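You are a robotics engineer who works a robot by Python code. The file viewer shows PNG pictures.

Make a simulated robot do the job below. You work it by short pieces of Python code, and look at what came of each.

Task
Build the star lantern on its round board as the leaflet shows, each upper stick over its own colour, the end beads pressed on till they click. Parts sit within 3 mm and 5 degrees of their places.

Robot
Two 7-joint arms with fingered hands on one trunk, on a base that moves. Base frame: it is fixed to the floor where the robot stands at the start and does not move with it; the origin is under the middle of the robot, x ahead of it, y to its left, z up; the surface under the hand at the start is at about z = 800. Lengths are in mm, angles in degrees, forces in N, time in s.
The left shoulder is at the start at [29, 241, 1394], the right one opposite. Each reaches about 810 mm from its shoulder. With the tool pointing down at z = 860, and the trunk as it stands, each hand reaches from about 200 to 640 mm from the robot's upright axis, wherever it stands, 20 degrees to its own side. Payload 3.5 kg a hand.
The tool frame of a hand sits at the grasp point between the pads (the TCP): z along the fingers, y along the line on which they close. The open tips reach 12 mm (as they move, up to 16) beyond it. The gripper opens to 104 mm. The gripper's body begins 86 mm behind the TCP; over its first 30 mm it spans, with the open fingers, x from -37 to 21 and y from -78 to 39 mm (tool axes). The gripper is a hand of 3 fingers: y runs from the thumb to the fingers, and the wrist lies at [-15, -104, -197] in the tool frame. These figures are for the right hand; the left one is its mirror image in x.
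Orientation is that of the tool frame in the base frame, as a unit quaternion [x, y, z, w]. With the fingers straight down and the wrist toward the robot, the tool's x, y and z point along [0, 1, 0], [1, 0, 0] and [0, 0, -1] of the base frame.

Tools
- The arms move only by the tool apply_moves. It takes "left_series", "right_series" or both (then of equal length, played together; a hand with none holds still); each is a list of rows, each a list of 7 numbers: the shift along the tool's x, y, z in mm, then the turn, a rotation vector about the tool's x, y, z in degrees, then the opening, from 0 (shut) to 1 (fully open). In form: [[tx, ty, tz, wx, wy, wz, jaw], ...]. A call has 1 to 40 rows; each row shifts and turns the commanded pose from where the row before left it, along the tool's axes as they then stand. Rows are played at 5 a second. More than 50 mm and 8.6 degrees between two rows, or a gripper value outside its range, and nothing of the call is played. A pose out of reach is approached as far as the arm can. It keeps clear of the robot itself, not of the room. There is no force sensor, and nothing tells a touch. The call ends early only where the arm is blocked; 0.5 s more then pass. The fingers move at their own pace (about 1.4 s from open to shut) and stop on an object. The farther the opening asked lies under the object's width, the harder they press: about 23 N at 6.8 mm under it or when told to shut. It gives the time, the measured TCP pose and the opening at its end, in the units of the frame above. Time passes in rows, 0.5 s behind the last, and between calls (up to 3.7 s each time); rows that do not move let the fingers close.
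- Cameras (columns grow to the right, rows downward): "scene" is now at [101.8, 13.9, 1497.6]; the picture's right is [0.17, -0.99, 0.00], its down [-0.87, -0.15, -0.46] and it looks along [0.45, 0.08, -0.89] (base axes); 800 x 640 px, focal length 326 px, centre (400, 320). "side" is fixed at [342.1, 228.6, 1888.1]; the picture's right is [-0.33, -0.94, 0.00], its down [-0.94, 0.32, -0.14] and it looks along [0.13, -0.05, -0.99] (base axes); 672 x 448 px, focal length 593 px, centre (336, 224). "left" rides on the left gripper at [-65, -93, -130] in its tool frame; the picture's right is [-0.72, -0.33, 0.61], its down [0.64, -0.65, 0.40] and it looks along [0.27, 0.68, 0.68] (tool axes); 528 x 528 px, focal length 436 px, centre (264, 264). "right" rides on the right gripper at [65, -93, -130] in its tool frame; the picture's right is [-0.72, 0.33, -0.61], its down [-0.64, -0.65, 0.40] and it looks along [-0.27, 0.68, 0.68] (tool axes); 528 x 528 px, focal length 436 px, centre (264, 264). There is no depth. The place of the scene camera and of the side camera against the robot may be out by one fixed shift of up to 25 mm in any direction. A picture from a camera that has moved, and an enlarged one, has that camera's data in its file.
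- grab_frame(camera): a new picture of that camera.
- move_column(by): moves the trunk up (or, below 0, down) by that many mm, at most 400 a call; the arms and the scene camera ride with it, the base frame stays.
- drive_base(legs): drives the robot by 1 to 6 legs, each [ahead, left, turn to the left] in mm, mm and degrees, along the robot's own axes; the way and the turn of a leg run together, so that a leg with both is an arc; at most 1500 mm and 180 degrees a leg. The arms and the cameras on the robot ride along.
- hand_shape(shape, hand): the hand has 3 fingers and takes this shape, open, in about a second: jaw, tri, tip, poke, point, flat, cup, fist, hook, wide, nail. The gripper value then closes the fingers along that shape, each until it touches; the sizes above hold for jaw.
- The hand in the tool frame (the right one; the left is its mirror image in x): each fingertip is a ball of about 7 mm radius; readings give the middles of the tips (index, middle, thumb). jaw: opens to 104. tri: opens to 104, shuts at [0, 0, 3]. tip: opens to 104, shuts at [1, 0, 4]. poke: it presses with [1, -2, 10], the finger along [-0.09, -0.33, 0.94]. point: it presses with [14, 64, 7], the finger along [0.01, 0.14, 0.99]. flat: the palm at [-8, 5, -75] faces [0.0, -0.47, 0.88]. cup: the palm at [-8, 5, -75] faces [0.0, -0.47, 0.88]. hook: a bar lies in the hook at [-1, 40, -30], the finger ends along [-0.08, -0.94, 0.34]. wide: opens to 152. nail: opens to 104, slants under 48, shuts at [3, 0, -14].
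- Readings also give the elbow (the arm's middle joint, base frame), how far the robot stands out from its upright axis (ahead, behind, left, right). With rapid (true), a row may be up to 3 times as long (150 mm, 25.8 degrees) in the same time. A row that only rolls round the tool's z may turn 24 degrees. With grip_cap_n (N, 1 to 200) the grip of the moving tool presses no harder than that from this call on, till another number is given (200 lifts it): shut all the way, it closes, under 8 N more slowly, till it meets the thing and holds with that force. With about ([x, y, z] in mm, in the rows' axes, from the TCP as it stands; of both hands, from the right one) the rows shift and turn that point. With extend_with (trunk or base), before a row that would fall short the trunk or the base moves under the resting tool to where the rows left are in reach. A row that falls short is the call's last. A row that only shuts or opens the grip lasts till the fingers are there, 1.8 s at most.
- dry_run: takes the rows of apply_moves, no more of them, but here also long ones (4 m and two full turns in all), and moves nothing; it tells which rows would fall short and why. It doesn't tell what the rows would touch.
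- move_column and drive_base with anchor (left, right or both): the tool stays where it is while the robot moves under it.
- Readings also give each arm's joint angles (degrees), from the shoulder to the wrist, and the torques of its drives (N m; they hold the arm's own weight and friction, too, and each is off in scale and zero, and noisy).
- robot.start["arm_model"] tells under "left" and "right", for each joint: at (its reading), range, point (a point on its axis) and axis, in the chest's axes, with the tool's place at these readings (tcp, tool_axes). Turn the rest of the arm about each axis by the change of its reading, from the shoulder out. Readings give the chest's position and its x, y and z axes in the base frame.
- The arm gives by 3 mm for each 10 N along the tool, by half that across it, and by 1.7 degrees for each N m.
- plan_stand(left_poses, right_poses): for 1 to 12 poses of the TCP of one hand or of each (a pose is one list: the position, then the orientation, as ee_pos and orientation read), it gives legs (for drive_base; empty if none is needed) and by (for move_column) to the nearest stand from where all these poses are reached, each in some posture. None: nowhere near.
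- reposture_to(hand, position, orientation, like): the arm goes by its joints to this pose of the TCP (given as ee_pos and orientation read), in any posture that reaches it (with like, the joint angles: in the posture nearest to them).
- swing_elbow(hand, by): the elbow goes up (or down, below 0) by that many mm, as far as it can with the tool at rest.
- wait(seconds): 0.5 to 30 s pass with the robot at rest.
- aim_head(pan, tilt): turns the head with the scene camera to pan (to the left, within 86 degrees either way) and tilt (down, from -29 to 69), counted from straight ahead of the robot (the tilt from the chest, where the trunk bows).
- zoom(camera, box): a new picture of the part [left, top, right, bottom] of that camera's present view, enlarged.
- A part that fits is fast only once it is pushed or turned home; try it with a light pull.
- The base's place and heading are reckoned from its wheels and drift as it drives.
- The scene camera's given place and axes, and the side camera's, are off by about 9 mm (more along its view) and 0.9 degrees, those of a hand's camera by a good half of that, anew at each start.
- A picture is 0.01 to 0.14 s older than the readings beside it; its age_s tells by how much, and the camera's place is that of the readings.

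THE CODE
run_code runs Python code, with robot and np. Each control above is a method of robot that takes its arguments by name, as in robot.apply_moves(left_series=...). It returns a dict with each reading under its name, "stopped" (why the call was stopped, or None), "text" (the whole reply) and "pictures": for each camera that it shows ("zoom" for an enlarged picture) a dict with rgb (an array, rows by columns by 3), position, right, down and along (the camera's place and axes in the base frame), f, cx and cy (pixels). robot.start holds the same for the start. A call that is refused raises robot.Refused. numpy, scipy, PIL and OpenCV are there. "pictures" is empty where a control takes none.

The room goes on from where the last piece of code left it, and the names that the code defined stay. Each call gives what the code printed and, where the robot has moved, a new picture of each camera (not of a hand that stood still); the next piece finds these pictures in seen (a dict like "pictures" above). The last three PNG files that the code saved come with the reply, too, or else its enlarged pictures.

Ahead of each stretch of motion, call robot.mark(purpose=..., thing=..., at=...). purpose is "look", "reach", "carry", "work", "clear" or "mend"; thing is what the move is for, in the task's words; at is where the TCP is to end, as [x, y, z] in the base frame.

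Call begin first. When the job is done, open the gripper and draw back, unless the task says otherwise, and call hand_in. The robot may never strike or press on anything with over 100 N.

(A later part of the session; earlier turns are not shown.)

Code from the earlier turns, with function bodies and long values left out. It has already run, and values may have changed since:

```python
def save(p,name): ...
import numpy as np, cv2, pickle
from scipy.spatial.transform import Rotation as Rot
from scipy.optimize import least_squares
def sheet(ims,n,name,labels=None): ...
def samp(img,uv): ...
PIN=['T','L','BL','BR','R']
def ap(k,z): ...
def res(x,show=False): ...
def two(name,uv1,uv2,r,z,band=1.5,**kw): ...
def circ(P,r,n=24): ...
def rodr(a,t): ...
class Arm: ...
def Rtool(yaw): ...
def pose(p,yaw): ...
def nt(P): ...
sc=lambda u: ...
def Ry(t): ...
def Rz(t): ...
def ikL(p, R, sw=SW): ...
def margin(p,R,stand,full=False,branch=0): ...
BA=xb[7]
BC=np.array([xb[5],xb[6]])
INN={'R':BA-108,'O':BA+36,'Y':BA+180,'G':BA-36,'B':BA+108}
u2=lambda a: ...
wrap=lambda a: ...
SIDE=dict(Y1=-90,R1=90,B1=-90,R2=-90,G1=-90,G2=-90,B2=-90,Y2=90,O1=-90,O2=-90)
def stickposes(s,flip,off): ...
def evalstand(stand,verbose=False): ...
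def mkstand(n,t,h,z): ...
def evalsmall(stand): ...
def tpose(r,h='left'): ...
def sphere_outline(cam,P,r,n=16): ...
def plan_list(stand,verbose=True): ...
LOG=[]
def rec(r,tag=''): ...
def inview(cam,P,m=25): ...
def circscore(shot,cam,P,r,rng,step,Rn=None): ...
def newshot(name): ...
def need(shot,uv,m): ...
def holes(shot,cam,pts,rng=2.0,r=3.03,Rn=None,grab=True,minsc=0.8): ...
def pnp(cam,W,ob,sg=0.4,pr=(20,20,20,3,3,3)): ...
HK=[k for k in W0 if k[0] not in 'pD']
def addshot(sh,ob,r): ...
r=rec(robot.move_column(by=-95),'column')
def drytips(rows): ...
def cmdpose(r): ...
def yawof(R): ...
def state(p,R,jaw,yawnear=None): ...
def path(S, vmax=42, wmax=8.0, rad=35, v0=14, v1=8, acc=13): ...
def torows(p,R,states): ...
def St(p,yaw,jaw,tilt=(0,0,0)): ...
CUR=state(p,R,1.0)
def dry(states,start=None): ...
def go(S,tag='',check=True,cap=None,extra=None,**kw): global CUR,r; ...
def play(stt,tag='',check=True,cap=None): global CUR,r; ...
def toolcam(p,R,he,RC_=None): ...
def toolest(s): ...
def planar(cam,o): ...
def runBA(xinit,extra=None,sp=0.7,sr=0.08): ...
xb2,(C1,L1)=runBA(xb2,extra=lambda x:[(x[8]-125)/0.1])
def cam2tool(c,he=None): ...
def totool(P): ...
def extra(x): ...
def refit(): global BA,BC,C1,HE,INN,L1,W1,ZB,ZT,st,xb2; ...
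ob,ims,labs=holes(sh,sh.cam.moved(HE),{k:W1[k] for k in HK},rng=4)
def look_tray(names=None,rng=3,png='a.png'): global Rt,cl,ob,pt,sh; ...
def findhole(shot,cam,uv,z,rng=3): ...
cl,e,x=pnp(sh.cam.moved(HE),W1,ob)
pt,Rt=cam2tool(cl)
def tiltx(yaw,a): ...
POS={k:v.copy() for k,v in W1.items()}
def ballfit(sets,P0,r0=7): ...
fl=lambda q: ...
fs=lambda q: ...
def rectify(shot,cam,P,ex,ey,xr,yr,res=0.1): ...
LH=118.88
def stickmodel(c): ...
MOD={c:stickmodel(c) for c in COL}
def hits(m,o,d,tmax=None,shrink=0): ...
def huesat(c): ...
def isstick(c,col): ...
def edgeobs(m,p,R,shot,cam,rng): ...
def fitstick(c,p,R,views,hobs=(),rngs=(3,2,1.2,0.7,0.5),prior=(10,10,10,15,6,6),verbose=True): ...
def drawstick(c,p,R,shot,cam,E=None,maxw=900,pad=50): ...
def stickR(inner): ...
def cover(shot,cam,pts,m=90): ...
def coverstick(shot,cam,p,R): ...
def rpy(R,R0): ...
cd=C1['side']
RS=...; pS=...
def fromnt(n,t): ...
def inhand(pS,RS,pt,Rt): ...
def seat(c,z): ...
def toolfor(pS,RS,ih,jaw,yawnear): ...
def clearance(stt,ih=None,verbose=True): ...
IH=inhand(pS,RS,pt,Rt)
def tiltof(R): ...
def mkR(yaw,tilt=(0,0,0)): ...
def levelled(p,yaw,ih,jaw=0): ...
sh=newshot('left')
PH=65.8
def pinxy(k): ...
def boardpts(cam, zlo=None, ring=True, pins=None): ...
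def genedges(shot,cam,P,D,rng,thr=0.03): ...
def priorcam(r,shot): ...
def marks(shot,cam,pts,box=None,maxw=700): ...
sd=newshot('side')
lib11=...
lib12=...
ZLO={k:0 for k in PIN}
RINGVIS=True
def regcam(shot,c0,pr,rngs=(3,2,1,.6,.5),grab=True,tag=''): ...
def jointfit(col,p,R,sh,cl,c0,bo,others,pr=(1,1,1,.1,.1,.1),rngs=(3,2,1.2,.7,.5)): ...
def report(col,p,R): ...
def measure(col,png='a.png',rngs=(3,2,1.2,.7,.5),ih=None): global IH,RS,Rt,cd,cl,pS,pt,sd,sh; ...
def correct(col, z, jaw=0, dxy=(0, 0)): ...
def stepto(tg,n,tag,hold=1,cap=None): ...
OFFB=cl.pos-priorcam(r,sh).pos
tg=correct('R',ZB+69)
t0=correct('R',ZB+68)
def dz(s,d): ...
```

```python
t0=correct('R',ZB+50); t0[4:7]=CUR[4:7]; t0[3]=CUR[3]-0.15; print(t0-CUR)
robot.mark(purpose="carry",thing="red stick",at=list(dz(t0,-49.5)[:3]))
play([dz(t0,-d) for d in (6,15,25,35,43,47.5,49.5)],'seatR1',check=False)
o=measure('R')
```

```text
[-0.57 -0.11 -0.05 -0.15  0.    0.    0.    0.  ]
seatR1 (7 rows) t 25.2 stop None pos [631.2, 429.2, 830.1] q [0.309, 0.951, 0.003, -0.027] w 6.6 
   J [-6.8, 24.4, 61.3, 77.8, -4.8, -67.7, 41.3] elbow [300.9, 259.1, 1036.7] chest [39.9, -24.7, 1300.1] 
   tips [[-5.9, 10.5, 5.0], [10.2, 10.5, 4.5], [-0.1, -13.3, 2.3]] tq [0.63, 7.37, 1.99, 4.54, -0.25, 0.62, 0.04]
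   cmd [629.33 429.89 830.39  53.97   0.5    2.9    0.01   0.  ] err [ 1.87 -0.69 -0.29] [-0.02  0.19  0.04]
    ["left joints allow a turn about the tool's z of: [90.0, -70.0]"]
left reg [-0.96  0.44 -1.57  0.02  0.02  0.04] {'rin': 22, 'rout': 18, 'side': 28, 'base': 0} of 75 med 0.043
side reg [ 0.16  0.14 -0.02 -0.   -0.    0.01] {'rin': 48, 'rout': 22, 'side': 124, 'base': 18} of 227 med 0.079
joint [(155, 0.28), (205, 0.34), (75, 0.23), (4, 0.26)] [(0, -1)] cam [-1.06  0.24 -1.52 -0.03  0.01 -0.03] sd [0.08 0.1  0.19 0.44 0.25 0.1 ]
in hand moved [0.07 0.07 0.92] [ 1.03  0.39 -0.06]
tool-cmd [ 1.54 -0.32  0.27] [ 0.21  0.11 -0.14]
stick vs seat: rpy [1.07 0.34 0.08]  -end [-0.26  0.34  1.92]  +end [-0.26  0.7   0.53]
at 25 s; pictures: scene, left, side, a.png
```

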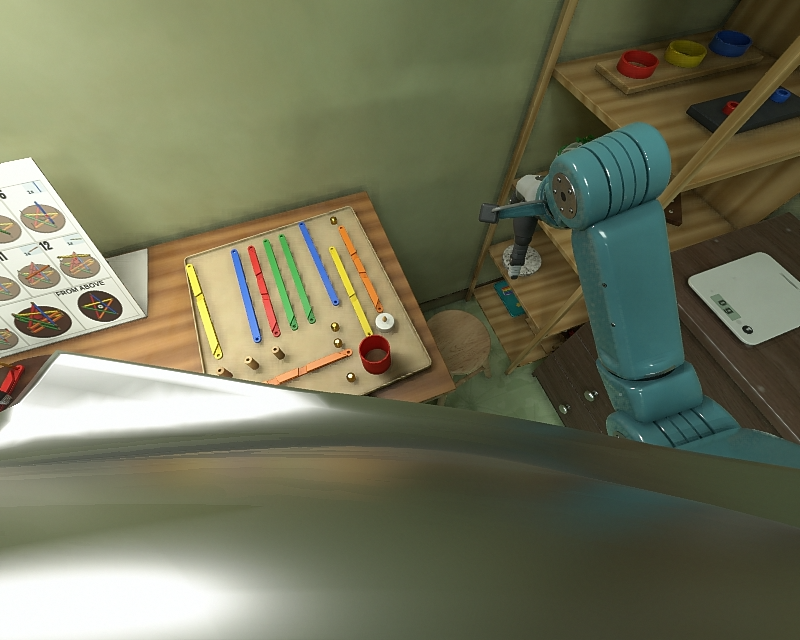

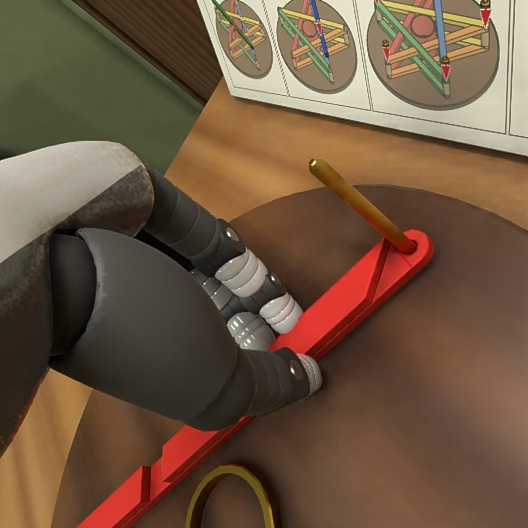

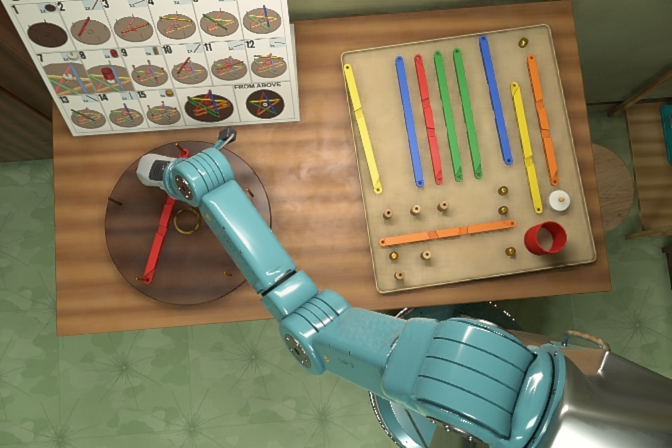

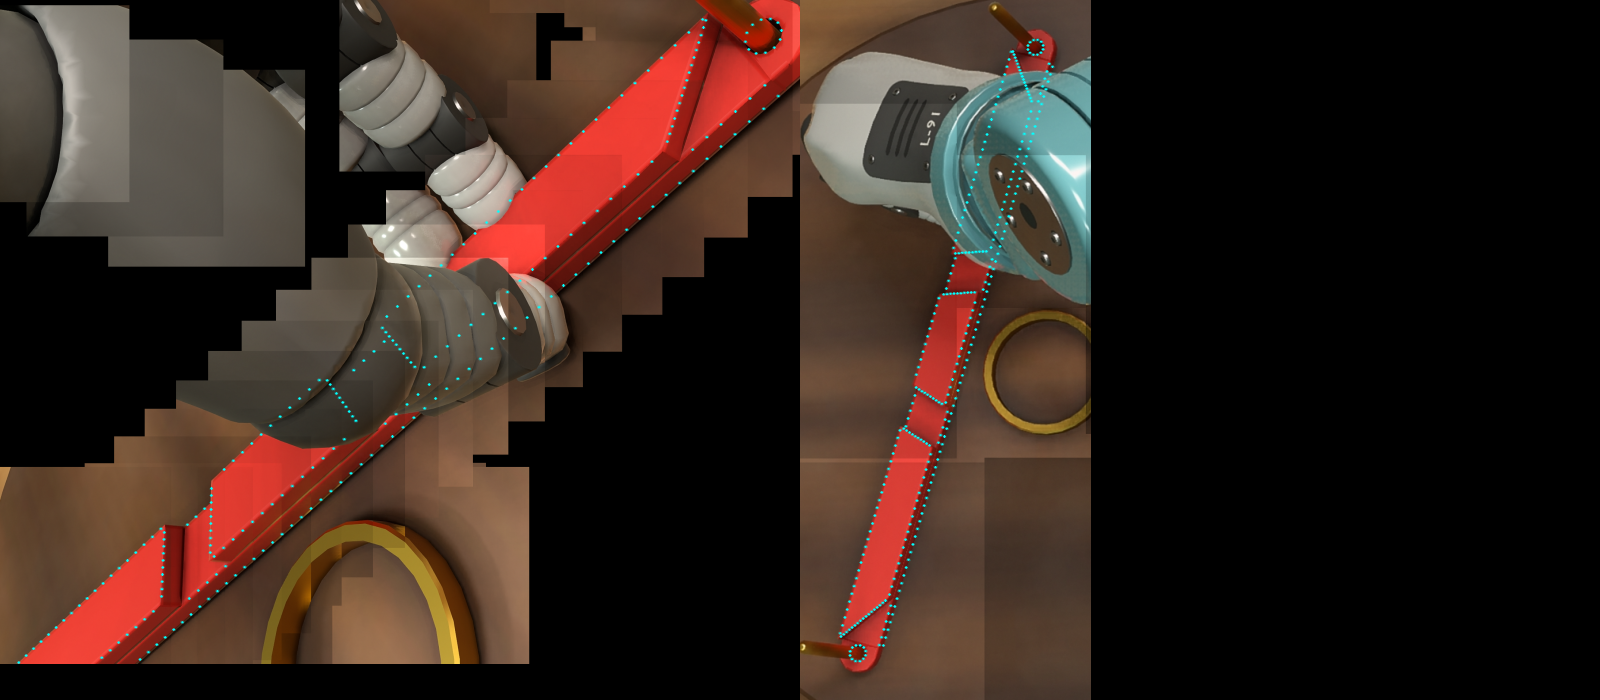

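```python
JO=0.22
def graspxy(s,flip,off):
    f,n=POS[s+'f'],POS[s+'n']; a=np.degrees(np.arctan2(*(f-n)[[1,0]])); return (f+n)[:2]/2+off*u2(a),wrap(a+SIDE[s]+180*flip),a
def release(thing,jaw=JO,up=None):
    a=CUR.copy(); a[7]=jaw
    robot.mark(purpose="clear",thing=thing,at=[*a[:2],up or 905])
    return a
def clear_and_reach(thing,nxt,S,jaw=JO,zup=912,rad=None,tag='',lift=(0,4,14,32)):
    # let go, rise straight, then flow on to the next part
    a=release(thing,jaw,zup); top=St([*a[:2],zup],a[3],jaw)
    pre=[dz(a,d) for d in lift if a[2]+d<zup-25]
    stt=path([pre[-1],top]+S,rad=rad or [18]+[60]*(len(S)-1),v0=24)
    allst=np.r_[pre,stt]; clearance(allst)
    tx=dry(allst[:40]); assert 'every row' in tx,tx
    play(pre+[stt[0]],'let go',check=False) if False else None
    return pre,stt
for k in ('R1f','R1n'): POS.pop(k)
p,yaw,a_=graspxy('O1',0,-62); print(p,yaw)
S=[St([*fromnt(500,330),918],-10,JO),St([*(p+[5,40]),900],yaw+8,JO),St([*p,865],yaw,JO),St([*p,ZT+25],yaw,JO)]
pre,stt=clear_and_reach('red stick','orange stick',S,rad=[18,60,50,20]); print(len(pre),len(stt))
```

```text
[ 457.97 -232.38] -101.47841538983192
clear {'T': 38, 'R': 34}
4 24
at 25 s; pictures: scene, side
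```

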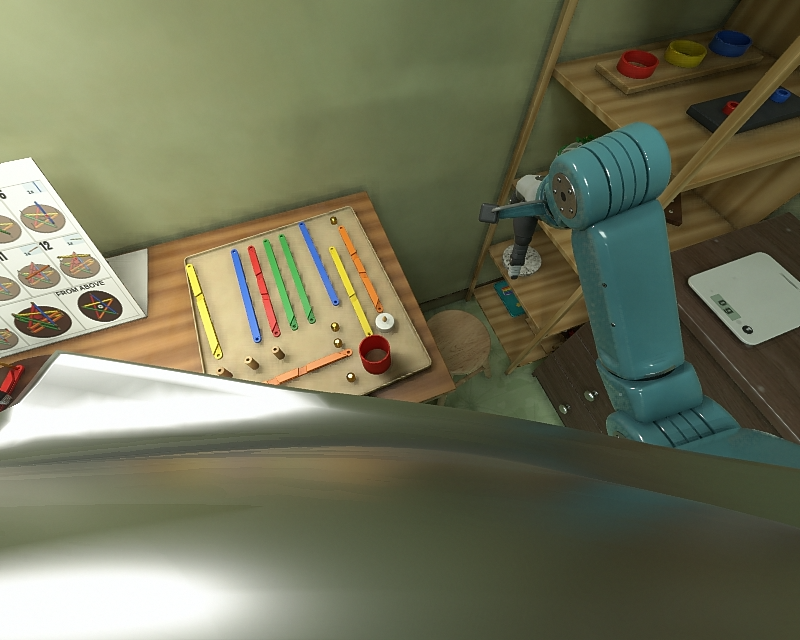

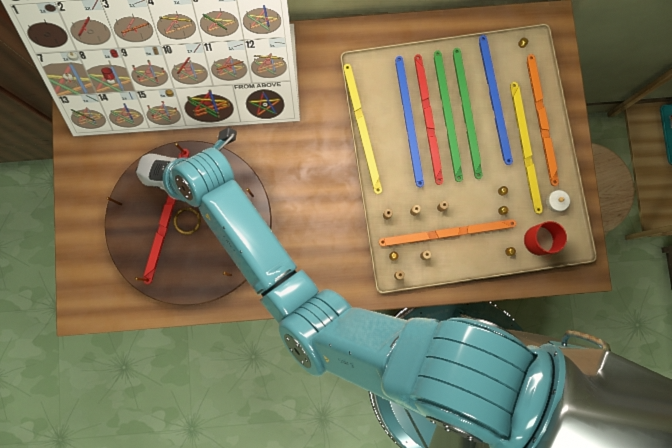

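```python
def rec(r,tag=''):
    d={k:v for k,v in r.items() if k not in('pictures','text')}; d['tag']=tag; LOG.append(d)
    print(tag,'t',r['time'],'stop',r['stopped'],'w',r['left_width'],'J',np.round(r['left_joint angles']).astype(int).tolist(),'elb',np.round(r['left_elbow']).astype(int).tolist(),'chz',r['chest position'][2],'\n   tips',r['left_fingertips'],'tq',r['left_joint torques'][:6])
    return r
def play(stt,tag='',check=True,cap=None):
    global CUR,r
    stt=np.array(stt,float); rows=torows(CUR[:3],mkR(CUR[3],CUR[4:7]),stt); assert len(rows)<=40,len(rows)
    if check:
        tx=robot.dry_run(left_series=rows)['text']
        if 'every row is in reach' not in tx: print('NOT PLAYED',tx); raise RuntimeError('reach')
    r=rec(robot.apply_moves(left_series=rows,**({} if cap is None else {'grip_cap_n':cap})),tag+f' ({len(rows)})')
    CUR=stt[-1].copy(); LOG[-1]['cmd']=CUR.copy(); r['cmd']=CUR.copy()
    p,R=tpose(r); print('   cmd',CUR,'err',p-CUR[:3],rpy(R,mkR(CUR[3],CUR[4:7])))
    ex=[l for l in r['text'].split('\n') if not l.startswith(('time','left_','right_','trunk','robot x','stands','chest','head','left joints allow'))]
    if ex: print('   ',ex)
    if r['stopped'] or np.linalg.norm(p-CUR[:3])>15: raise RuntimeError('stopped')
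    return r
def letgo(thing,jaw=JO,zup=903):
    a=CUR.copy(); a[7]=jaw; robot.mark(purpose="clear",thing=thing,at=[*a[:2],zup])
    h=zup-a[2]; ds=[d for d in (3,12,28,48) if d<h-8]
    top=dz(a,h); top[4:7]*=0.5
    play([a]+[dz(a,d) for d in ds]+[top],'let go',check=False)
def look_tray(names=None,rng=3):
    global sh,ob,cl,pt,Rt
    sh=newshot('left'); c0=priorcam(r,sh)
    ob,ims,labs=holes(sh,c0,{k:POS[k] for k in (names or HK) if k in POS},rng=rng)
    for it in range(3):
        cl,e,x=pnp(c0,POS,ob,0.6,pr=(1,1,1,.1,.1,.1)); bad=[k for k,v in e.items() if np.abs(v).max()>3]
        if not bad: break
        k=max(bad,key=lambda k:np.abs(e[k]).max()); print('off:',k,e[k]); ob.pop(k)
    pt,Rt=cam2tool(cl); print('tray',list(ob),x,'tool-cmd',pt-CUR[:3],rpy(Rt,mkR(CUR[3],CUR[4:7])))
    return ims,labs
letgo('red stick')
robot.mark(purpose="reach",thing="orange stick",at=[*p,ZT+25])
stt=path([CUR]+S,rad=[60,50,20]); clearance(stt); play(stt,'toO1')
ims,labs=look_tray(); sheet(ims,12,'a.png',labs)
```

```text
let go (6) t 27.9 stop None w 23.4 J [-10, 26, 65, 91, 0, -80, 39] elb [295, 278, 1043] chz 1298.7 
   tips [[-5.2, 19.1, 3.5], [9.5, 18.3, 3.8], [0.1, -19.6, 3.0]] tq [0.16, 7.88, 2.37, 4.15, -0.39, 0.64]
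   cmd [629.33 429.89 903.    53.97   0.25   1.45   0.01   0.22] err [-1.43 -1.39  1.1 ] [ 0.14  0.11 -0.03]
clear {'R': 31}
toO1 (23) t 33.0 stop None w 23.4 J [21, 16, -20, 84, 46, -67, -43] elb [358, 110, 1027] chz 1298.9 
   tips [[-5.2, 19.1, 3.5], [9.5, 18.3, 3.8], [0.1, -19.6, 3.0]] tq [7.62, 0.85, 2.17, 4.41, 0.38, 0.74]
   cmd [ 457.97 -232.38  828.95 -101.48    0.      0.      0.      0.22] err [ 0.23 -0.42 -0.35] [-0.14 -0.22 -0.11]
tray ['O1n'] [ 0.59  0.21 -0.19 -0.01  0.02  0.  ] tool-cmd [ 1.32 -0.39 -0.67] [-0.07 -0.16 -0.14]
at 33 s; pictures: scene, left, side, a.png
```

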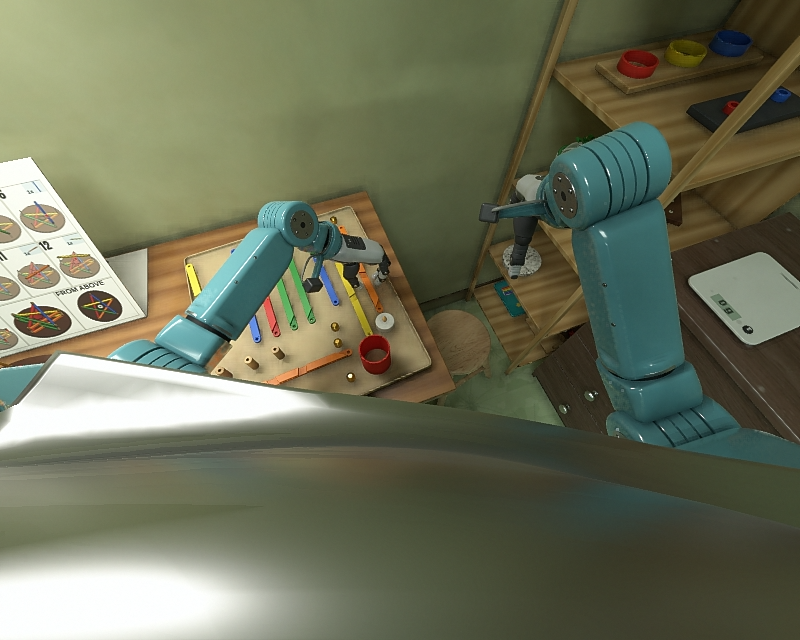

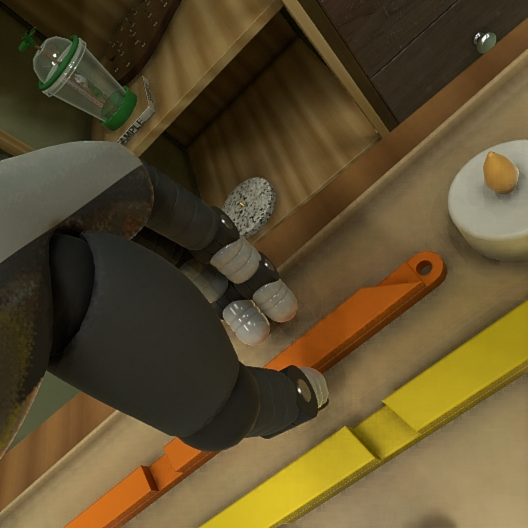

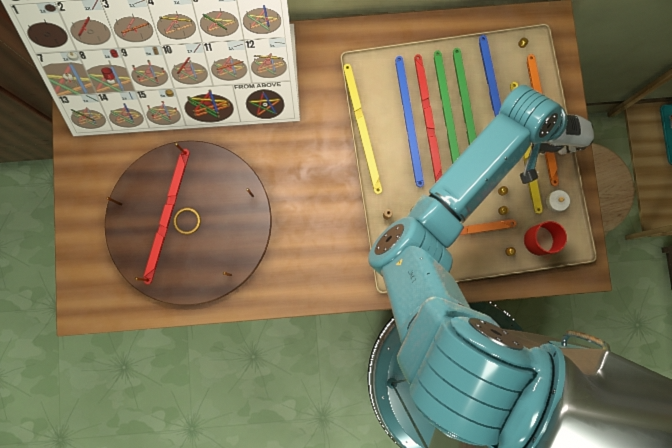

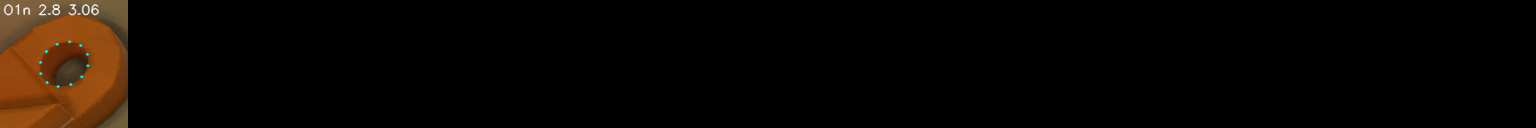

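```python
def traypose(s):
    f,n=POS[s+'f'],POS[s+'n']; a=np.degrees(np.arctan2(*(f-n)[[1,0]])); return np.r_[(f+n)[:2]/2,ZT],stickR(a+SIDE[s])
def aim_stick(s,off,png=None):
    # returns command for the grasp, from the stick as the hand camera sees it
    global sh,cl,pt,Rt,pS,RS
    sh=newshot('left'); cl=priorcam(r,sh); pt,Rt=cam2tool(cl); p0,R0=traypose(s); coverstick(sh,cl,p0,R0)
    o,_,_=holes(sh,cl,{k:p0+R0@h for k,h in MOD[s[0]]['holes'].items()},rng=3,minsc=1.5)
    pS,RS,E=fitstick(s[0],p0,R0,[(sh,cl)],[(cl,k,v) for k,v in o.items()],prior=(2,2,1.5,.06,.06,.3))
    d=pS-p0; print('seen-known',d,rpy(RS,R0),'holes',list(o))
    g,yaw,a=graspxy(s,0,off); G=pS+RS@(R0.T@(np.r_[g,ZT]-p0))
    err=pt-CUR[:3]; tg=St(G+[0,0,HG]-err,CUR[3]+rpy(RS,R0)[2]-wrap(yawof(Rt)-CUR[3]),CUR[7]); print('grasp cmd',tg,'tool-cmd',err)
    if png: save(drawstick(s[0],pS,RS,sh,cl,maxw=600),png)
    return tg
HG=12.9
def grab(tg,thing,cap=7,hold=4):
    robot.mark(purpose="reach",thing=thing,at=list(tg[:3]))
    h=CUR[2]-tg[2]; c=tg.copy(); c[7]=0
    play([dz(tg,h*.7),dz(tg,h*.3),dz(tg,h*.08),tg,tg]+[c]*hold,'grab',check=False,cap=cap)
def inhand_tray(s,png='a.png',use_scene=False):
    global sh,sd,cl,pt,Rt,pS,RS,IH
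    sh=newshot('left'); cl=priorcam(r,sh); pt,Rt=cam2tool(cl); p0,R0=pt+Rt@IH[0],Rt@IH[1]; coverstick(sh,cl,p0,R0)
    p1,R1=p0,R0; best=None
    for pit in (0,3,6):
        ax=Rt[:,1]; sgn=np.sign((p0-pt)@Rt[:,0]); dR=Rot.from_rotvec(-sgn*ax*pit,degrees=True).as_matrix()
        p1,R1,E=fitstick(s[0],pt+dR@(p0-pt),dR@R0,[(sh,cl)],rngs=(6,4,3,2,1.2,.7,.5),verbose=False)
        if best is None or len(E[0][0])>best[0]: best=(len(E[0][0]),p1,R1)
    sd=newshot('side'); coverstick(sd,cd,best[1],best[2])
    pS,RS,E=fitstick(s[0],best[1],best[2],[(sh,cl)],rngs=(1,.7,.5))
    ihn=inhand(pS,RS,pt,Rt); print('in hand moved',ihn[0]-IH[0],rpy(ihn[1],IH[1]),'top at grip',top_at_grip(ihn)); IH=ihn
    sheet([drawstick(s[0],pS,RS,sh,cl,maxw=600),drawstick(s[0],pS,RS,sd,cd,maxw=500)],2,png)
def top_at_grip(ih):
    x=-(ih[0]@ih[1][:,0]); return (ih[0]+ih[1]@[x,0,10]).round(2)
tg=aim_stick('O1',-62)
IH=inhand(pS,RS,tg[:3]+(pt-CUR[:3]),Rt)
grab(tg,'orange stick')
sh=newshot('left'); sh.fill(robot,(1200,1600,2200,2600)); sheet([sh.crop((1700,2100),500,.6)],1,'a.png')
```

```text
fit [(160, 0.47), (12, 0.41)] sd [0.05 0.09 0.12 0.27 0.17 0.1 ]
seen-known [ 0.17 -0.3   0.96] [ 0.85 -0.54 -0.35] holes [1]
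grasp cmd [ 456.63 -231.35  818.71 -101.98    0.      0.      0.      0.22] tool-cmd [ 1.58 -0.94 -0.32]
grab (9) t 35.2 stop None w 10.7 J [21, 16, -20, 82, 46, -66, -45] elb [354, 110, 1026] chz 1298.9 
   tips [[-6.1, 10.9, 4.1], [10.7, 10.7, 4.1], [0.0, -14.6, 3.1]] tq [7.31, 1.23, 2.38, 4.66, 0.48, 0.58]
   cmd [ 456.63 -231.35  818.71 -101.98    0.      0.      0.      0.  ] err [-0.53 -0.15 -1.11] [-0.24 -0.09 -0.04]
at 35 s; pictures: scene, left, side, a.png
```

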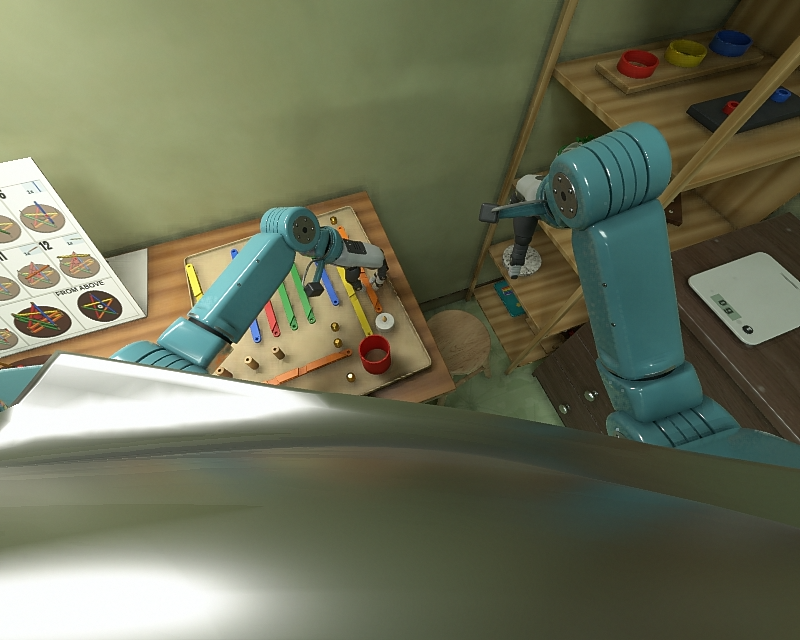

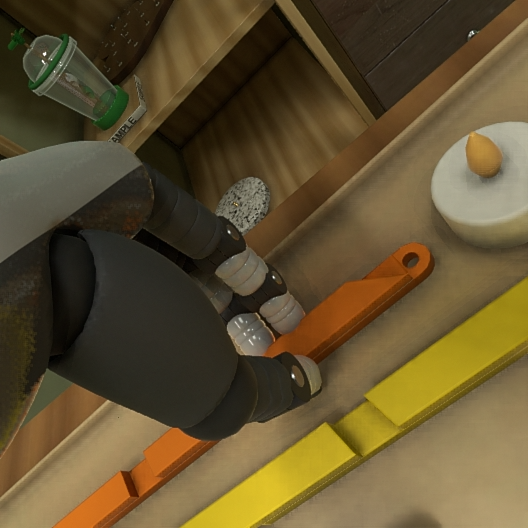

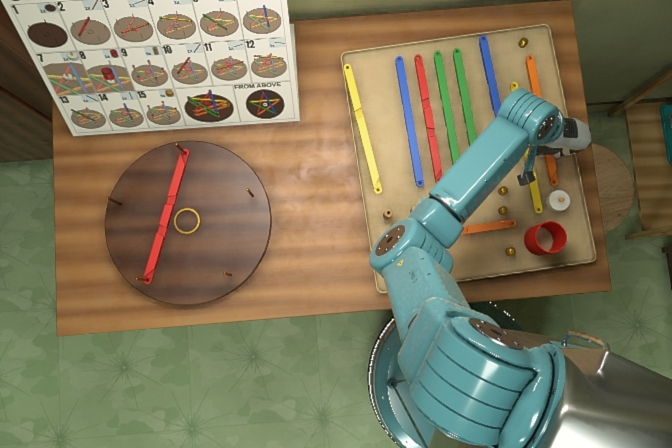

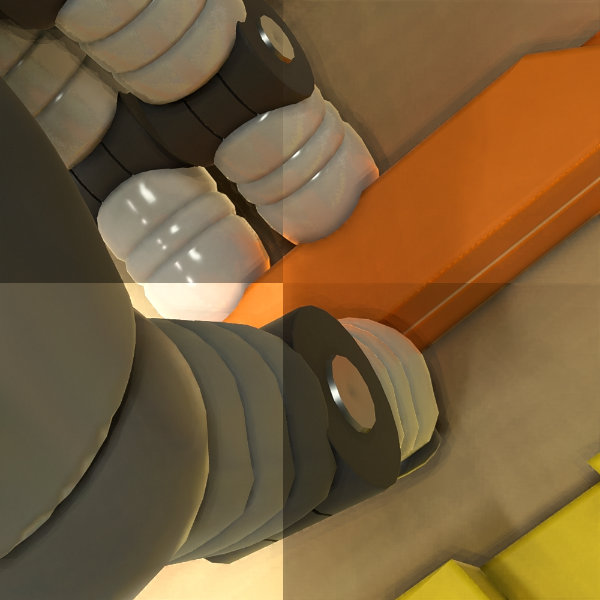

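```python
def lift(thing,z=860):
    robot.mark(purpose="carry",thing=thing,at=[*CUR[:2],z]); h=z-CUR[2]
    play([dz(CUR,d) for d in (3,10,19,29,38) if d<h-3]+[dz(CUR,h)],'lift',check=False)
lift('orange stick'); inhand_tray('O1')
for k in ('O1f','O1n'): POS.pop(k)
def plan_carry(col,Y,zst,mids,zc=920,rad=None):
    tg=toolfor(*seat(col,zst),IH,0,Y); up=tg.copy(); up[2]=max(zc,tg[2]+12)
    S=[levelled([*CUR[:2],min(895,zc)],CUR[3],IH)]+[levelled([*fromnt(n,t),zc],y,IH) for n,t,y in mids]+[up,tg]
    stt=path([CUR]+S,rad=rad or [25]+[80]*len(mids)+[20]); clearance(stt,IH); print(len(stt),tg,dry(stt)); return stt
stt=plan_carry('O',20,ZB+78,[(470,150,-45)])
```

```text
lift (6) t 36.9 stop None w 10.6 J [22, 18, -20, 90, 46, -72, -40] elb [362, 115, 1031] chz 1298.9 
   tips [[-5.6, 9.9, 4.4], [10.5, 11.7, 3.3], [0.0, -14.6, 3.1]] tq [7.86, 1.49, 2.84, 4.71, 0.52, 0.52]
   cmd [ 456.63 -231.35  860.   -101.98    0.      0.      0.      0.  ] err [ 1.27  0.65 -0.7 ] [-0.24 -0.09 -0.04]
fit [(147, 0.52)] sd [0.13 0.1  0.17 0.53 0.2  0.12]
in hand moved [-0.62 -1.99  2.39] [ 1.58 -1.99  0.33] top at grip [-0.12 -2.12  3.15]
clear {'BL': 10, 'R': 10, 'D5': 33}
19 [545.91 360.48 905.92  20.02   2.33   2.4    0.05   0.  ] every row is in reach
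at 37 s; pictures: scene, left, side, a.png
```

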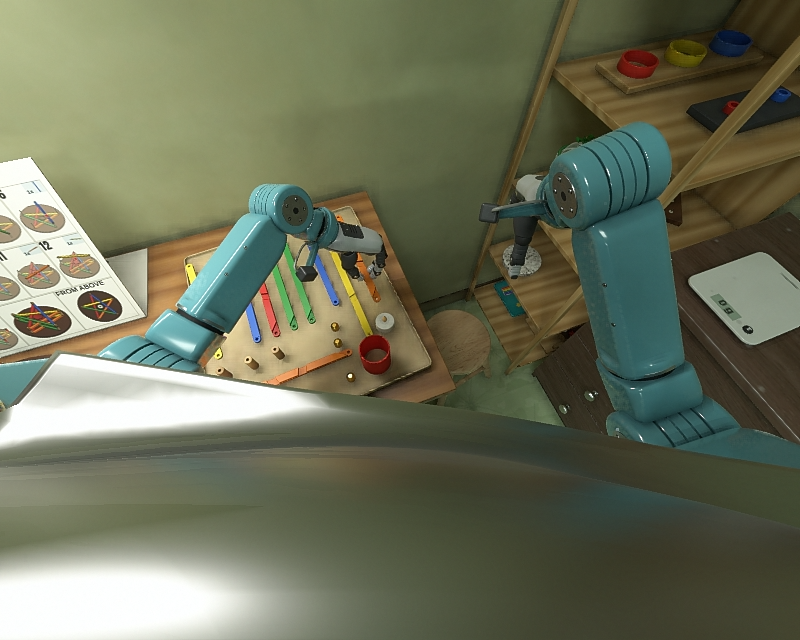

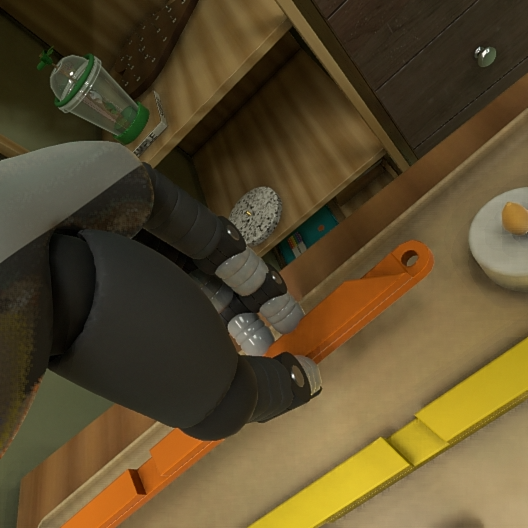

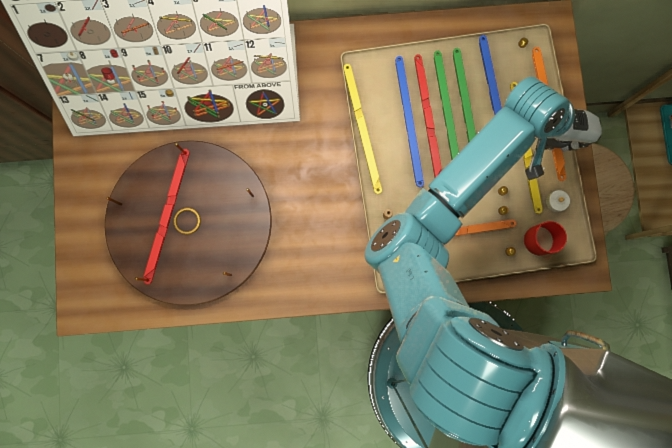

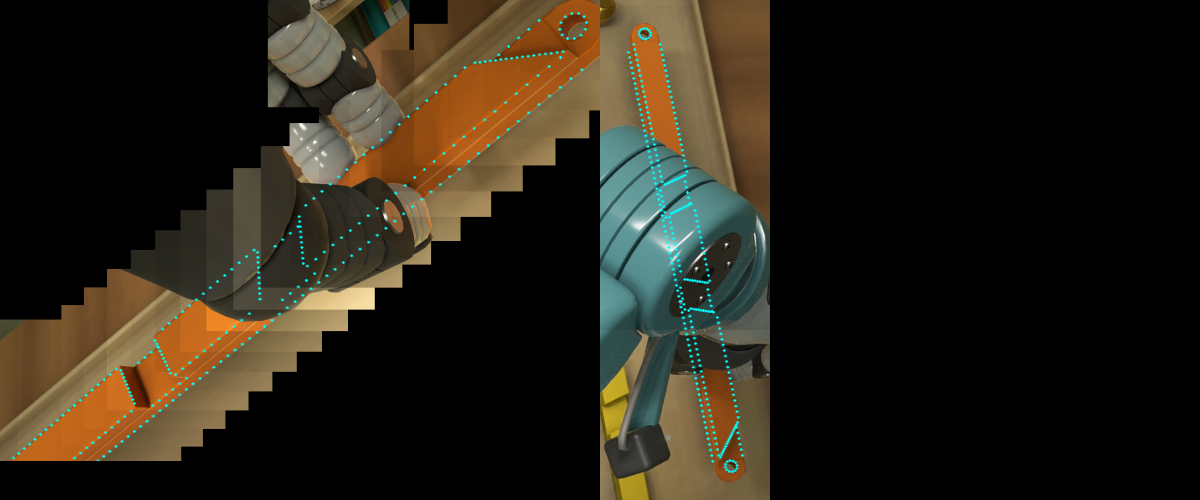

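```python
robot.mark(purpose="carry",thing="orange stick",at=list(stt[-1][:3]))
play(stt,'carryO1',check=False)
ZLO.update(T=6,BL=6); OFFB=np.array([0.3,0.5,-0.5])
o=measure('O',rngs=(5,3,2,1.2,.7,.5))
```

```text
carryO1 (19) t 41.0 stop None w 10.3 J [-32, 14, 63, 115, 26, -73, 19] elb [176, 312, 1059] chz 1299.2 
   tips [[-5.6, 9.9, 4.4], [10.5, 11.7, 3.3], [-0.5, -13.8, 2.3]] tq [-2.62, 4.58, 3.73, 3.84, -0.25, 0.96]
   cmd [545.91 360.48 905.92  20.02   2.33   2.4    0.05   0.  ] err [-0.91 -2.08 -0.32] [ 0.23 -0.13  0.09]
left reg [ 0.39  0.06 -1.1  -0.    0.    0.  ] {'rin': 9, 'rout': 11, 'side': 50, 'base': 5} of 86 med 0.061
side reg [ 0.19  0.19 -0.11  0.   -0.    0.03] {'rin': 29, 'rout': 26, 'side': 74, 'base': 12} of 150 med 0.083
joint [(140, 0.55), (172, 0.26), (86, 0.32), (4, 0.24), (4, 0.67), (4, 0.13)] [(0, 1), (1, -1), (1, 1)] cam [ 0.17 -0.27 -0.82 -0.08  0.07  0.01] sd [0.08 0.11 0.4  0.43 0.22 0.07]
in hand moved [-0.5  -1.62  2.61] [ 0.16 -1.25  2.13]
tool-cmd [-1.3  -1.97 -0.67] [ 0.21 -0.25  0.03]
stick vs seat: rpy [-0.05 -1.5   2.12]  -end [ 1.87 -8.06 71.39]  +end [ 1.75  0.74 77.63]
at 41 s; pictures: scene, left, side, a.png
```

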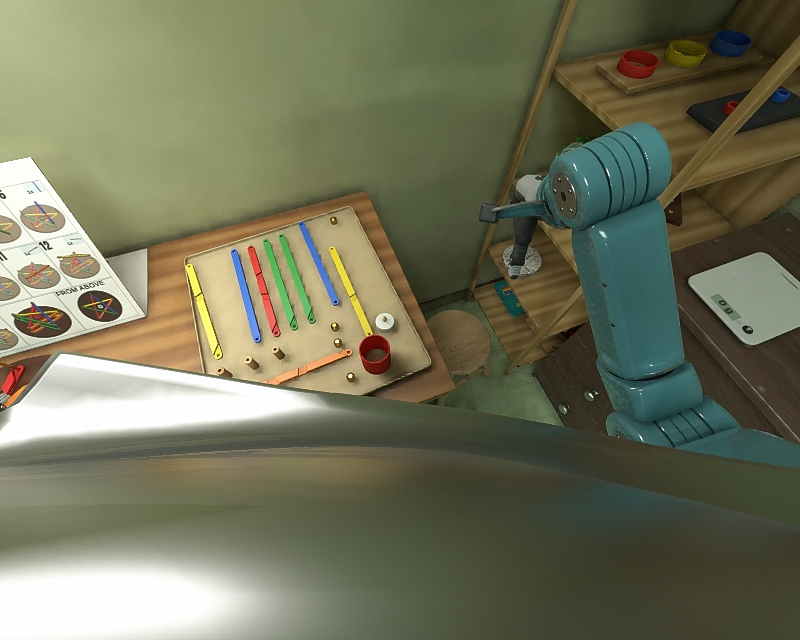

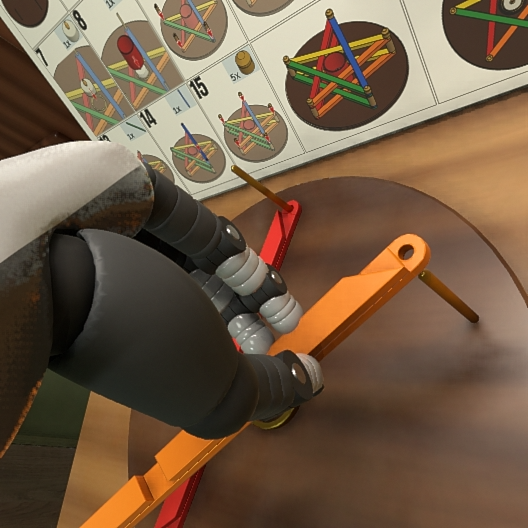

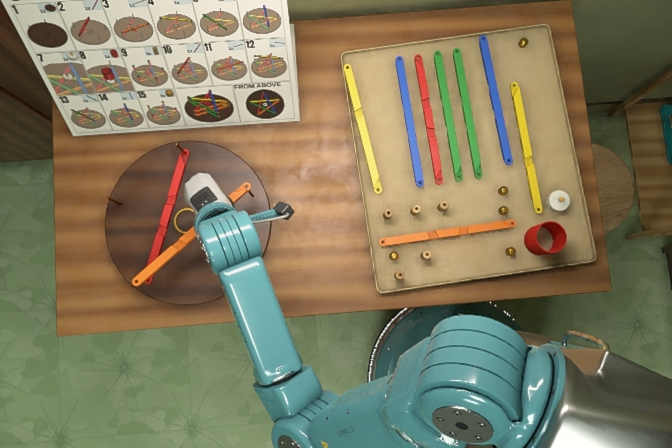

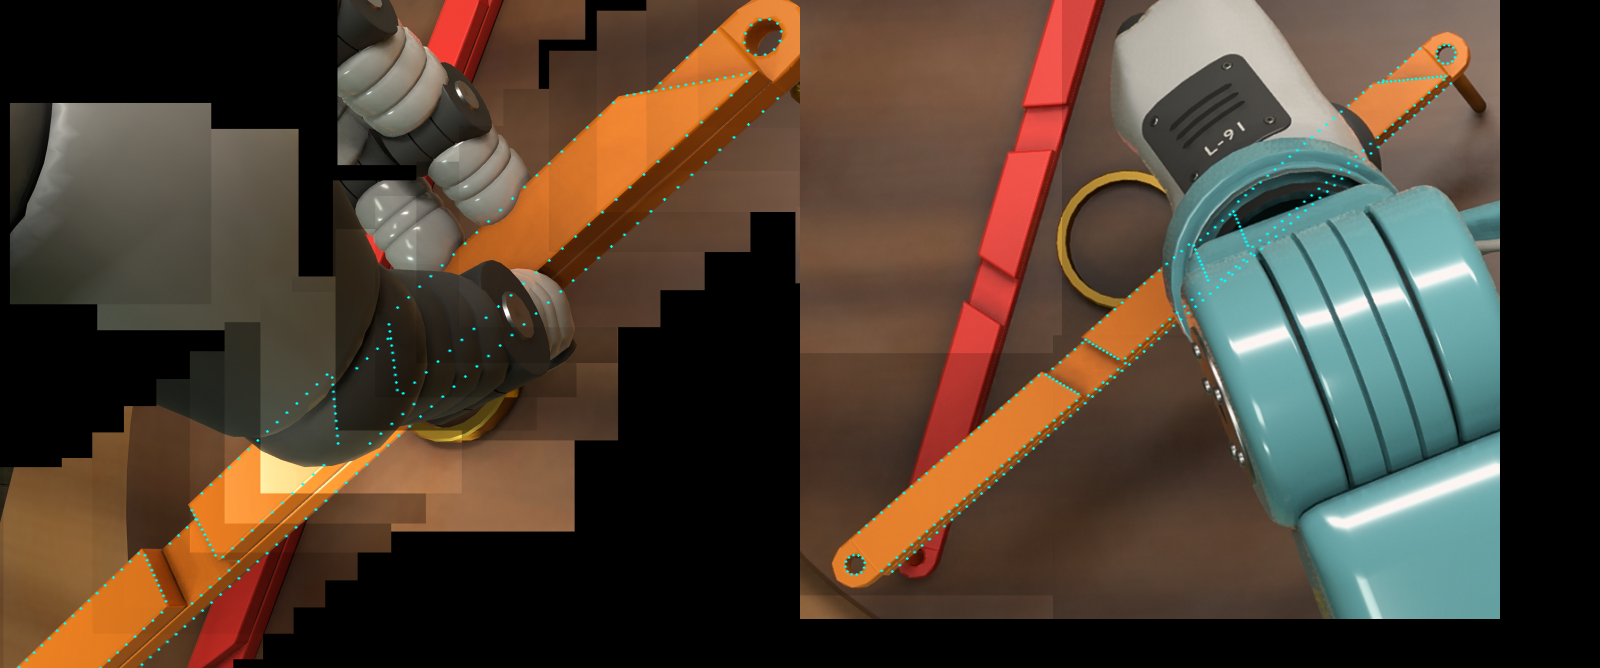

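```python
def tabs(col): return {s:MOD[col]['holes'][s]-[0,0,5] for s in (-1,1)}
def farend(): return 1 if (pS-pt)@RS[:,0]>0 else -1
def correct2(col,zn,zf,jaw=0,gain=1.0):
    # near and far tab undersides at these heights over the board, holes over the pins
    tb=tabs(col); sf=farend(); p0,R0=seat(col,ZB); z={sf:zf,-sf:zn}
    pit=-np.degrees(((z[1]-tb[1][2])-(z[-1]-tb[-1][2]))/(2*LH)); R1=R0@Rot.from_rotvec([0,pit,0],degrees=True).as_matrix()
    p1=np.mean([p0+R0@[s*LH,0,z[s]]-R1@tb[s] for s in (-1,1)],0)
    dR=R1@RS.T; return state(p1+dR@(pt-pS)+(CUR[:3]-pt),dR@mkR(CUR[3],CUR[4:7]),jaw,CUR[3])
def report(col,p,R):
    p0,R0=seat(col,ZB); out={}
    for s_,h in tabs(col).items(): out[s_]=R0.T@(p+R@h-p0)-[s_*LH,0,0]
    sf=farend(); print('STICK rpy',rpy(R,R0),' near',out[-sf],' far',out[sf]); return out
def align(col,thing):
    tg=correct2(col,PH+4.5,PH+3); robot.mark(purpose="carry",thing=thing,at=list(tg[:3])); stepto(tg,3,'align'); return measure(col)
def thread(col,thing,zend):
    # zend: underside of the stick over the board where this stretch ends
    tb=tabs(col); sf=farend(); t0=correct2(col,PH+3.5,PH+2); t1=correct2(col,zend+tb[-sf][2],zend+tb[sf][2]); robot.mark(purpose="carry",thing=thing,at=list(t1[:3]))
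    L=[t0,dz(t0,-2.5),dz(t0,-5.5),dz(t0,-9)]; a=L[-1]; n=max(int(np.ceil((a[2]-t1[2])/6)),1)
    play(L+[a+(t1-a)*k/n for k in range(1,n+1)],'thread',check=False); return measure(col)
o=align('O','orange stick')
```

```text
align (4) t 41.9 stop None w 10.0 J [-33, 14, 63, 114, 27, -70, 17] elb [177, 318, 1059] chz 1299.2 
   tips [[-5.6, 9.9, 4.4], [10.5, 11.7, 3.3], [-0.5, -13.8, 2.3]] tq [-3.23, 5.22, 4.33, 3.88, -0.04, 0.9]
   cmd [546.61 362.56 898.73  17.89   2.25   2.34   0.05   0.  ] err [-0.21  0.04  0.77] [-0.08  0.05 -0.13]
left reg [ 0.51  0.53  0.11 -0.06 -0.03  0.01] {'rin': 13, 'rout': 11, 'side': 51, 'base': 4} of 90 med 0.053
side reg [ 0.21  0.2  -0.22  0.   -0.    0.03] {'rin': 26, 'rout': 24, 'side': 80, 'base': 12} of 151 med 0.087
joint [(133, 0.45), (172, 0.32), (90, 0.3), (4, 1.03), (4, 0.67), (4, 0.24)] [(0, 1), (1, -1), (1, 1)] cam [ 0.56  0.63  0.09 -0.04 -0.05 -0.05] sd [0.08 0.1  0.34 0.42 0.21 0.06]
in hand moved [ 0.08  0.62 -0.06] [ 0.55 -0.04 -0.56]
tool-cmd [-0.21 -0.72 -1.02] [-0.07 -0.01 -0.11]
STICK rpy [ 0.85 -1.37 -0.44]  near [-0.9   1.09 70.02]  far [-0.94  2.89 69.35]
at 42 s; pictures: scene, left, side, a.png
```

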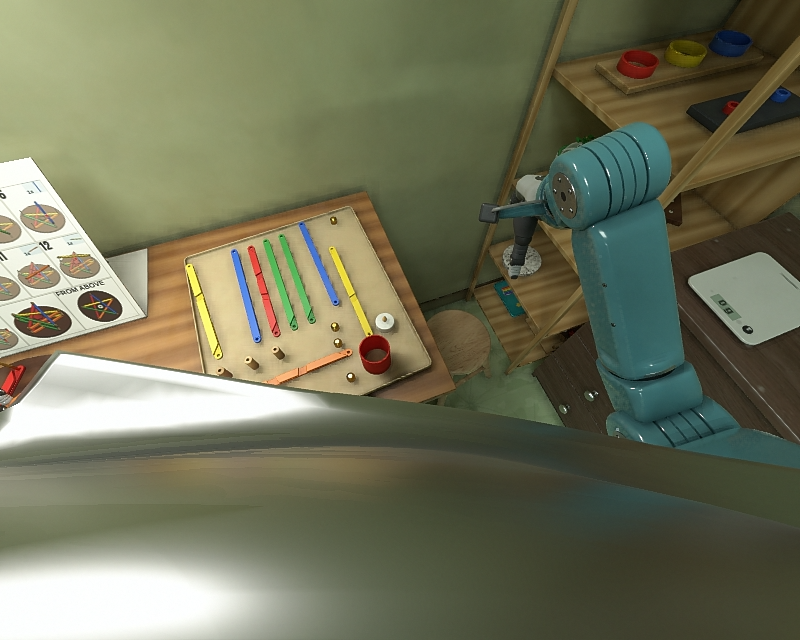

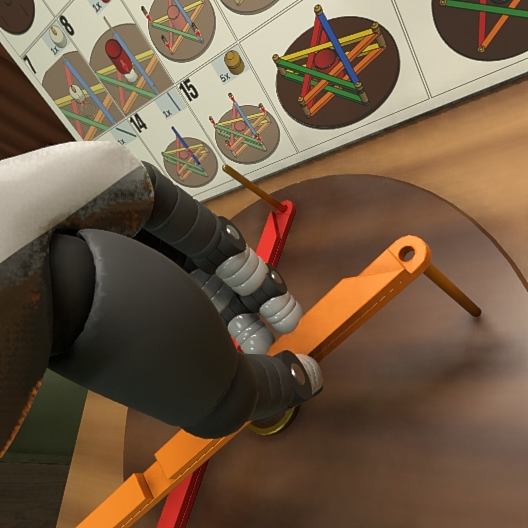

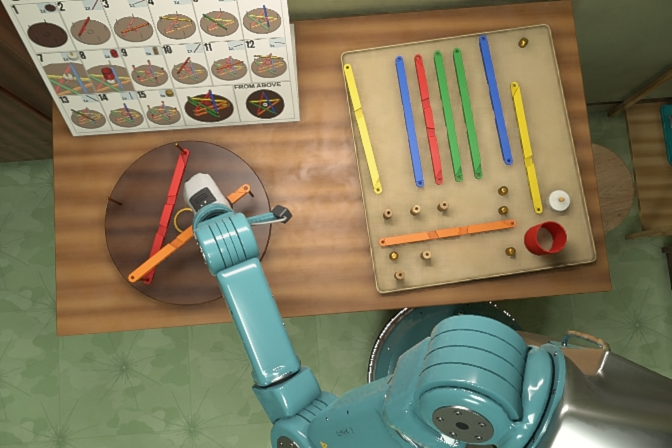

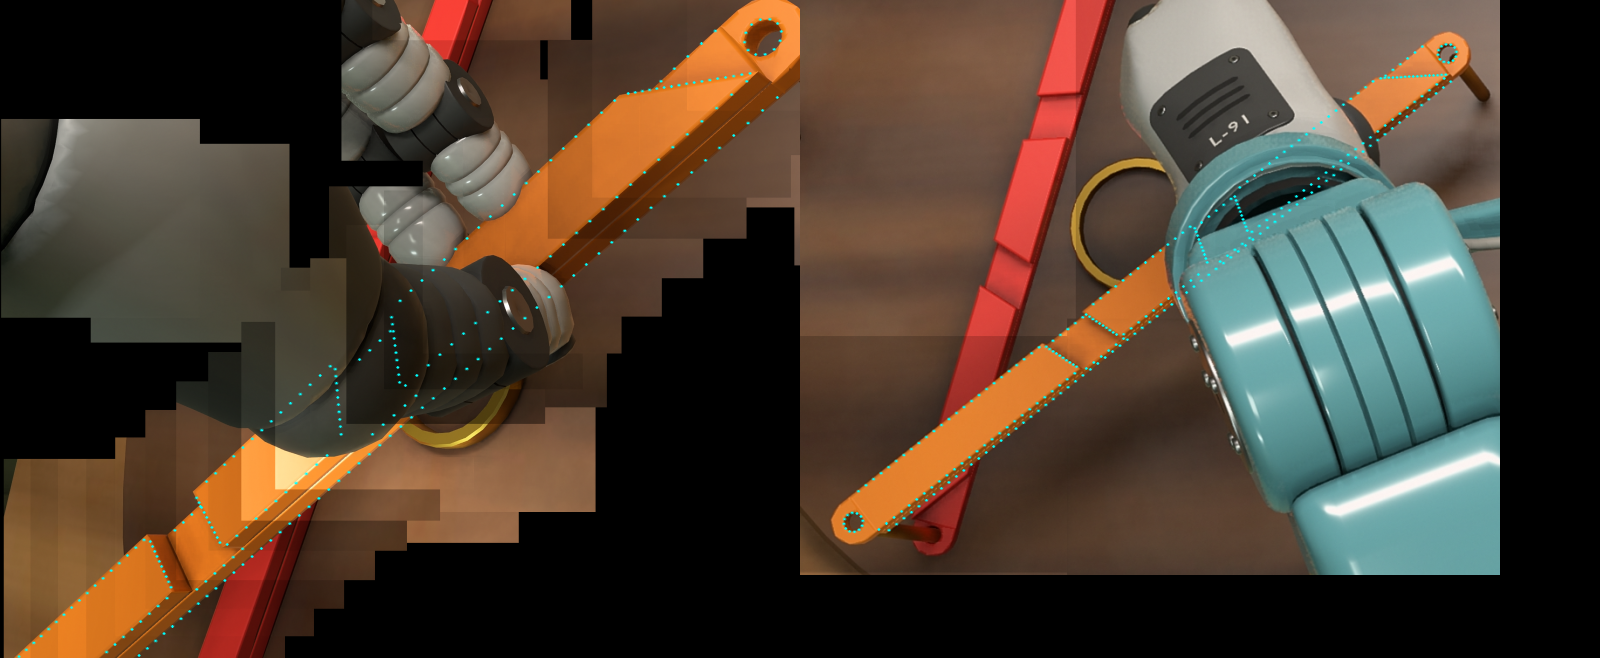

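```python
def trackboard(sd):
    global BC,BA,INN
    c,_=regcam(sd,cd,np.array([5,5,.01,.0001,.0001,2]),rngs=(2,1,.6),tag='side')
    pts=np.array([np.r_[pinxy(k),ZB+20] for k in PIN]); q=cd.atz(c.proj(pts),ZB+20)[:,:2]; m=q.mean(0)
    da=np.mean([wrap(np.degrees(np.arctan2(*(q[j]-m)[::-1]))-BA-72*j) for j in range(5)])
    BC=m; BA=BA+da; INN={'R':BA-108,'O':BA+36,'Y':BA+180,'G':BA-36,'B':BA+108}; print('board',BC-xb2[5:7],round(BA-xb2[7],3))
def measure(col,png='a.png',rngs=(3,2,1.2,.7,.5),ih=None):
    global sh,sd,cl,pS,RS,pt,Rt,IH
    sd=newshot('side'); trackboard(sd)
    sh=newshot('left'); c0=priorcam(r,sh); c0.pos=c0.pos+OFFB
    cl,bo=regcam(sh,c0,np.array([1,1,1,.1,.1,.1]),tag='left')
    pt,Rt=cam2tool(cl); ih=IH if ih is None else ih; p,R=pt+Rt@ih[0],Rt@ih[1]
    coverstick(sh,cl,p,R); coverstick(sd,cd,p,R)
    pS,RS,cl=jointfit(col,p,R,sh,cl,c0,bo,[(sd,cd)],rngs=rngs)
    pt,Rt=cam2tool(cl); ihn=inhand(pS,RS,pt,Rt); print('in hand moved',ihn[0]-IH[0],rpy(ihn[1],IH[1]),'top',top_at_grip(ihn),'tool-cmd',pt-CUR[:3],rpy(Rt,mkR(CUR[3],CUR[4:7]))); IH=ihn
    ends=[sd.crop(cd.proj(pS+RS@h),50,2.5) for h in MOD[col]['holes'].values()]
    sheet([drawstick(col,pS,RS,sh,cl,maxw=560),drawstick(col,pS,RS,sd,cd,maxw=500),np.concatenate(ends,0)],3,png)
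    return report(col,pS,RS)
tg=correct2('O',PH+4,PH+2.5); stepto(tg,2,'align'); o=measure('O')
```

```text
align (3) t 42.6 stop None w 10.0 J [-32, 14, 63, 113, 27, -71, 17] elb [180, 316, 1061] chz 1299.2 
   tips [[-5.6, 9.9, 4.4], [10.5, 11.7, 3.3], [-0.5, -13.8, 2.3]] tq [-2.51, 5.17, 3.92, 3.7, -0.21, 0.69]
   cmd [545.65 361.3  898.49  18.31   3.1    2.11   0.06   0.  ] err [ 1.05 -1.3  -0.09] [ 0.04  0.28 -0.14]
side reg [ 0.18  0.15 -0.    0.   -0.    0.01] {'rin': 26, 'rout': 25, 'side': 78, 'base': 12} of 147 med 0.088
board [0.14 0.15] 0.015
left reg [-0.36  0.28  0.2   0.01 -0.01  0.03] {'rin': 10, 'rout': 9, 'side': 50, 'base': 5} of 86 med 0.053
joint [(142, 0.48), (166, 0.3), (86, 0.28), (4, 0.44), (4, 1.16), (4, 0.08)] [(0, 1), (1, -1), (1, 1)] cam [-0.44  0.48  0.01  0.06 -0.01 -0.03] sd [0.08 0.1  0.32 0.44 0.2  0.07]
in hand moved [0.07 0.03 0.11] [-0.03 -0.23 -0.15] top [-0.32 -1.74  4.1 ] tool-cmd [ 1.11 -0.15 -1.39] [-0.01  0.18 -0.1 ]
STICK rpy [-0.09 -1.6  -0.17]  near [-0.11  0.92 69.81]  far [-0.16  1.65 68.16]
at 43 s; pictures: scene, side, a.png
```

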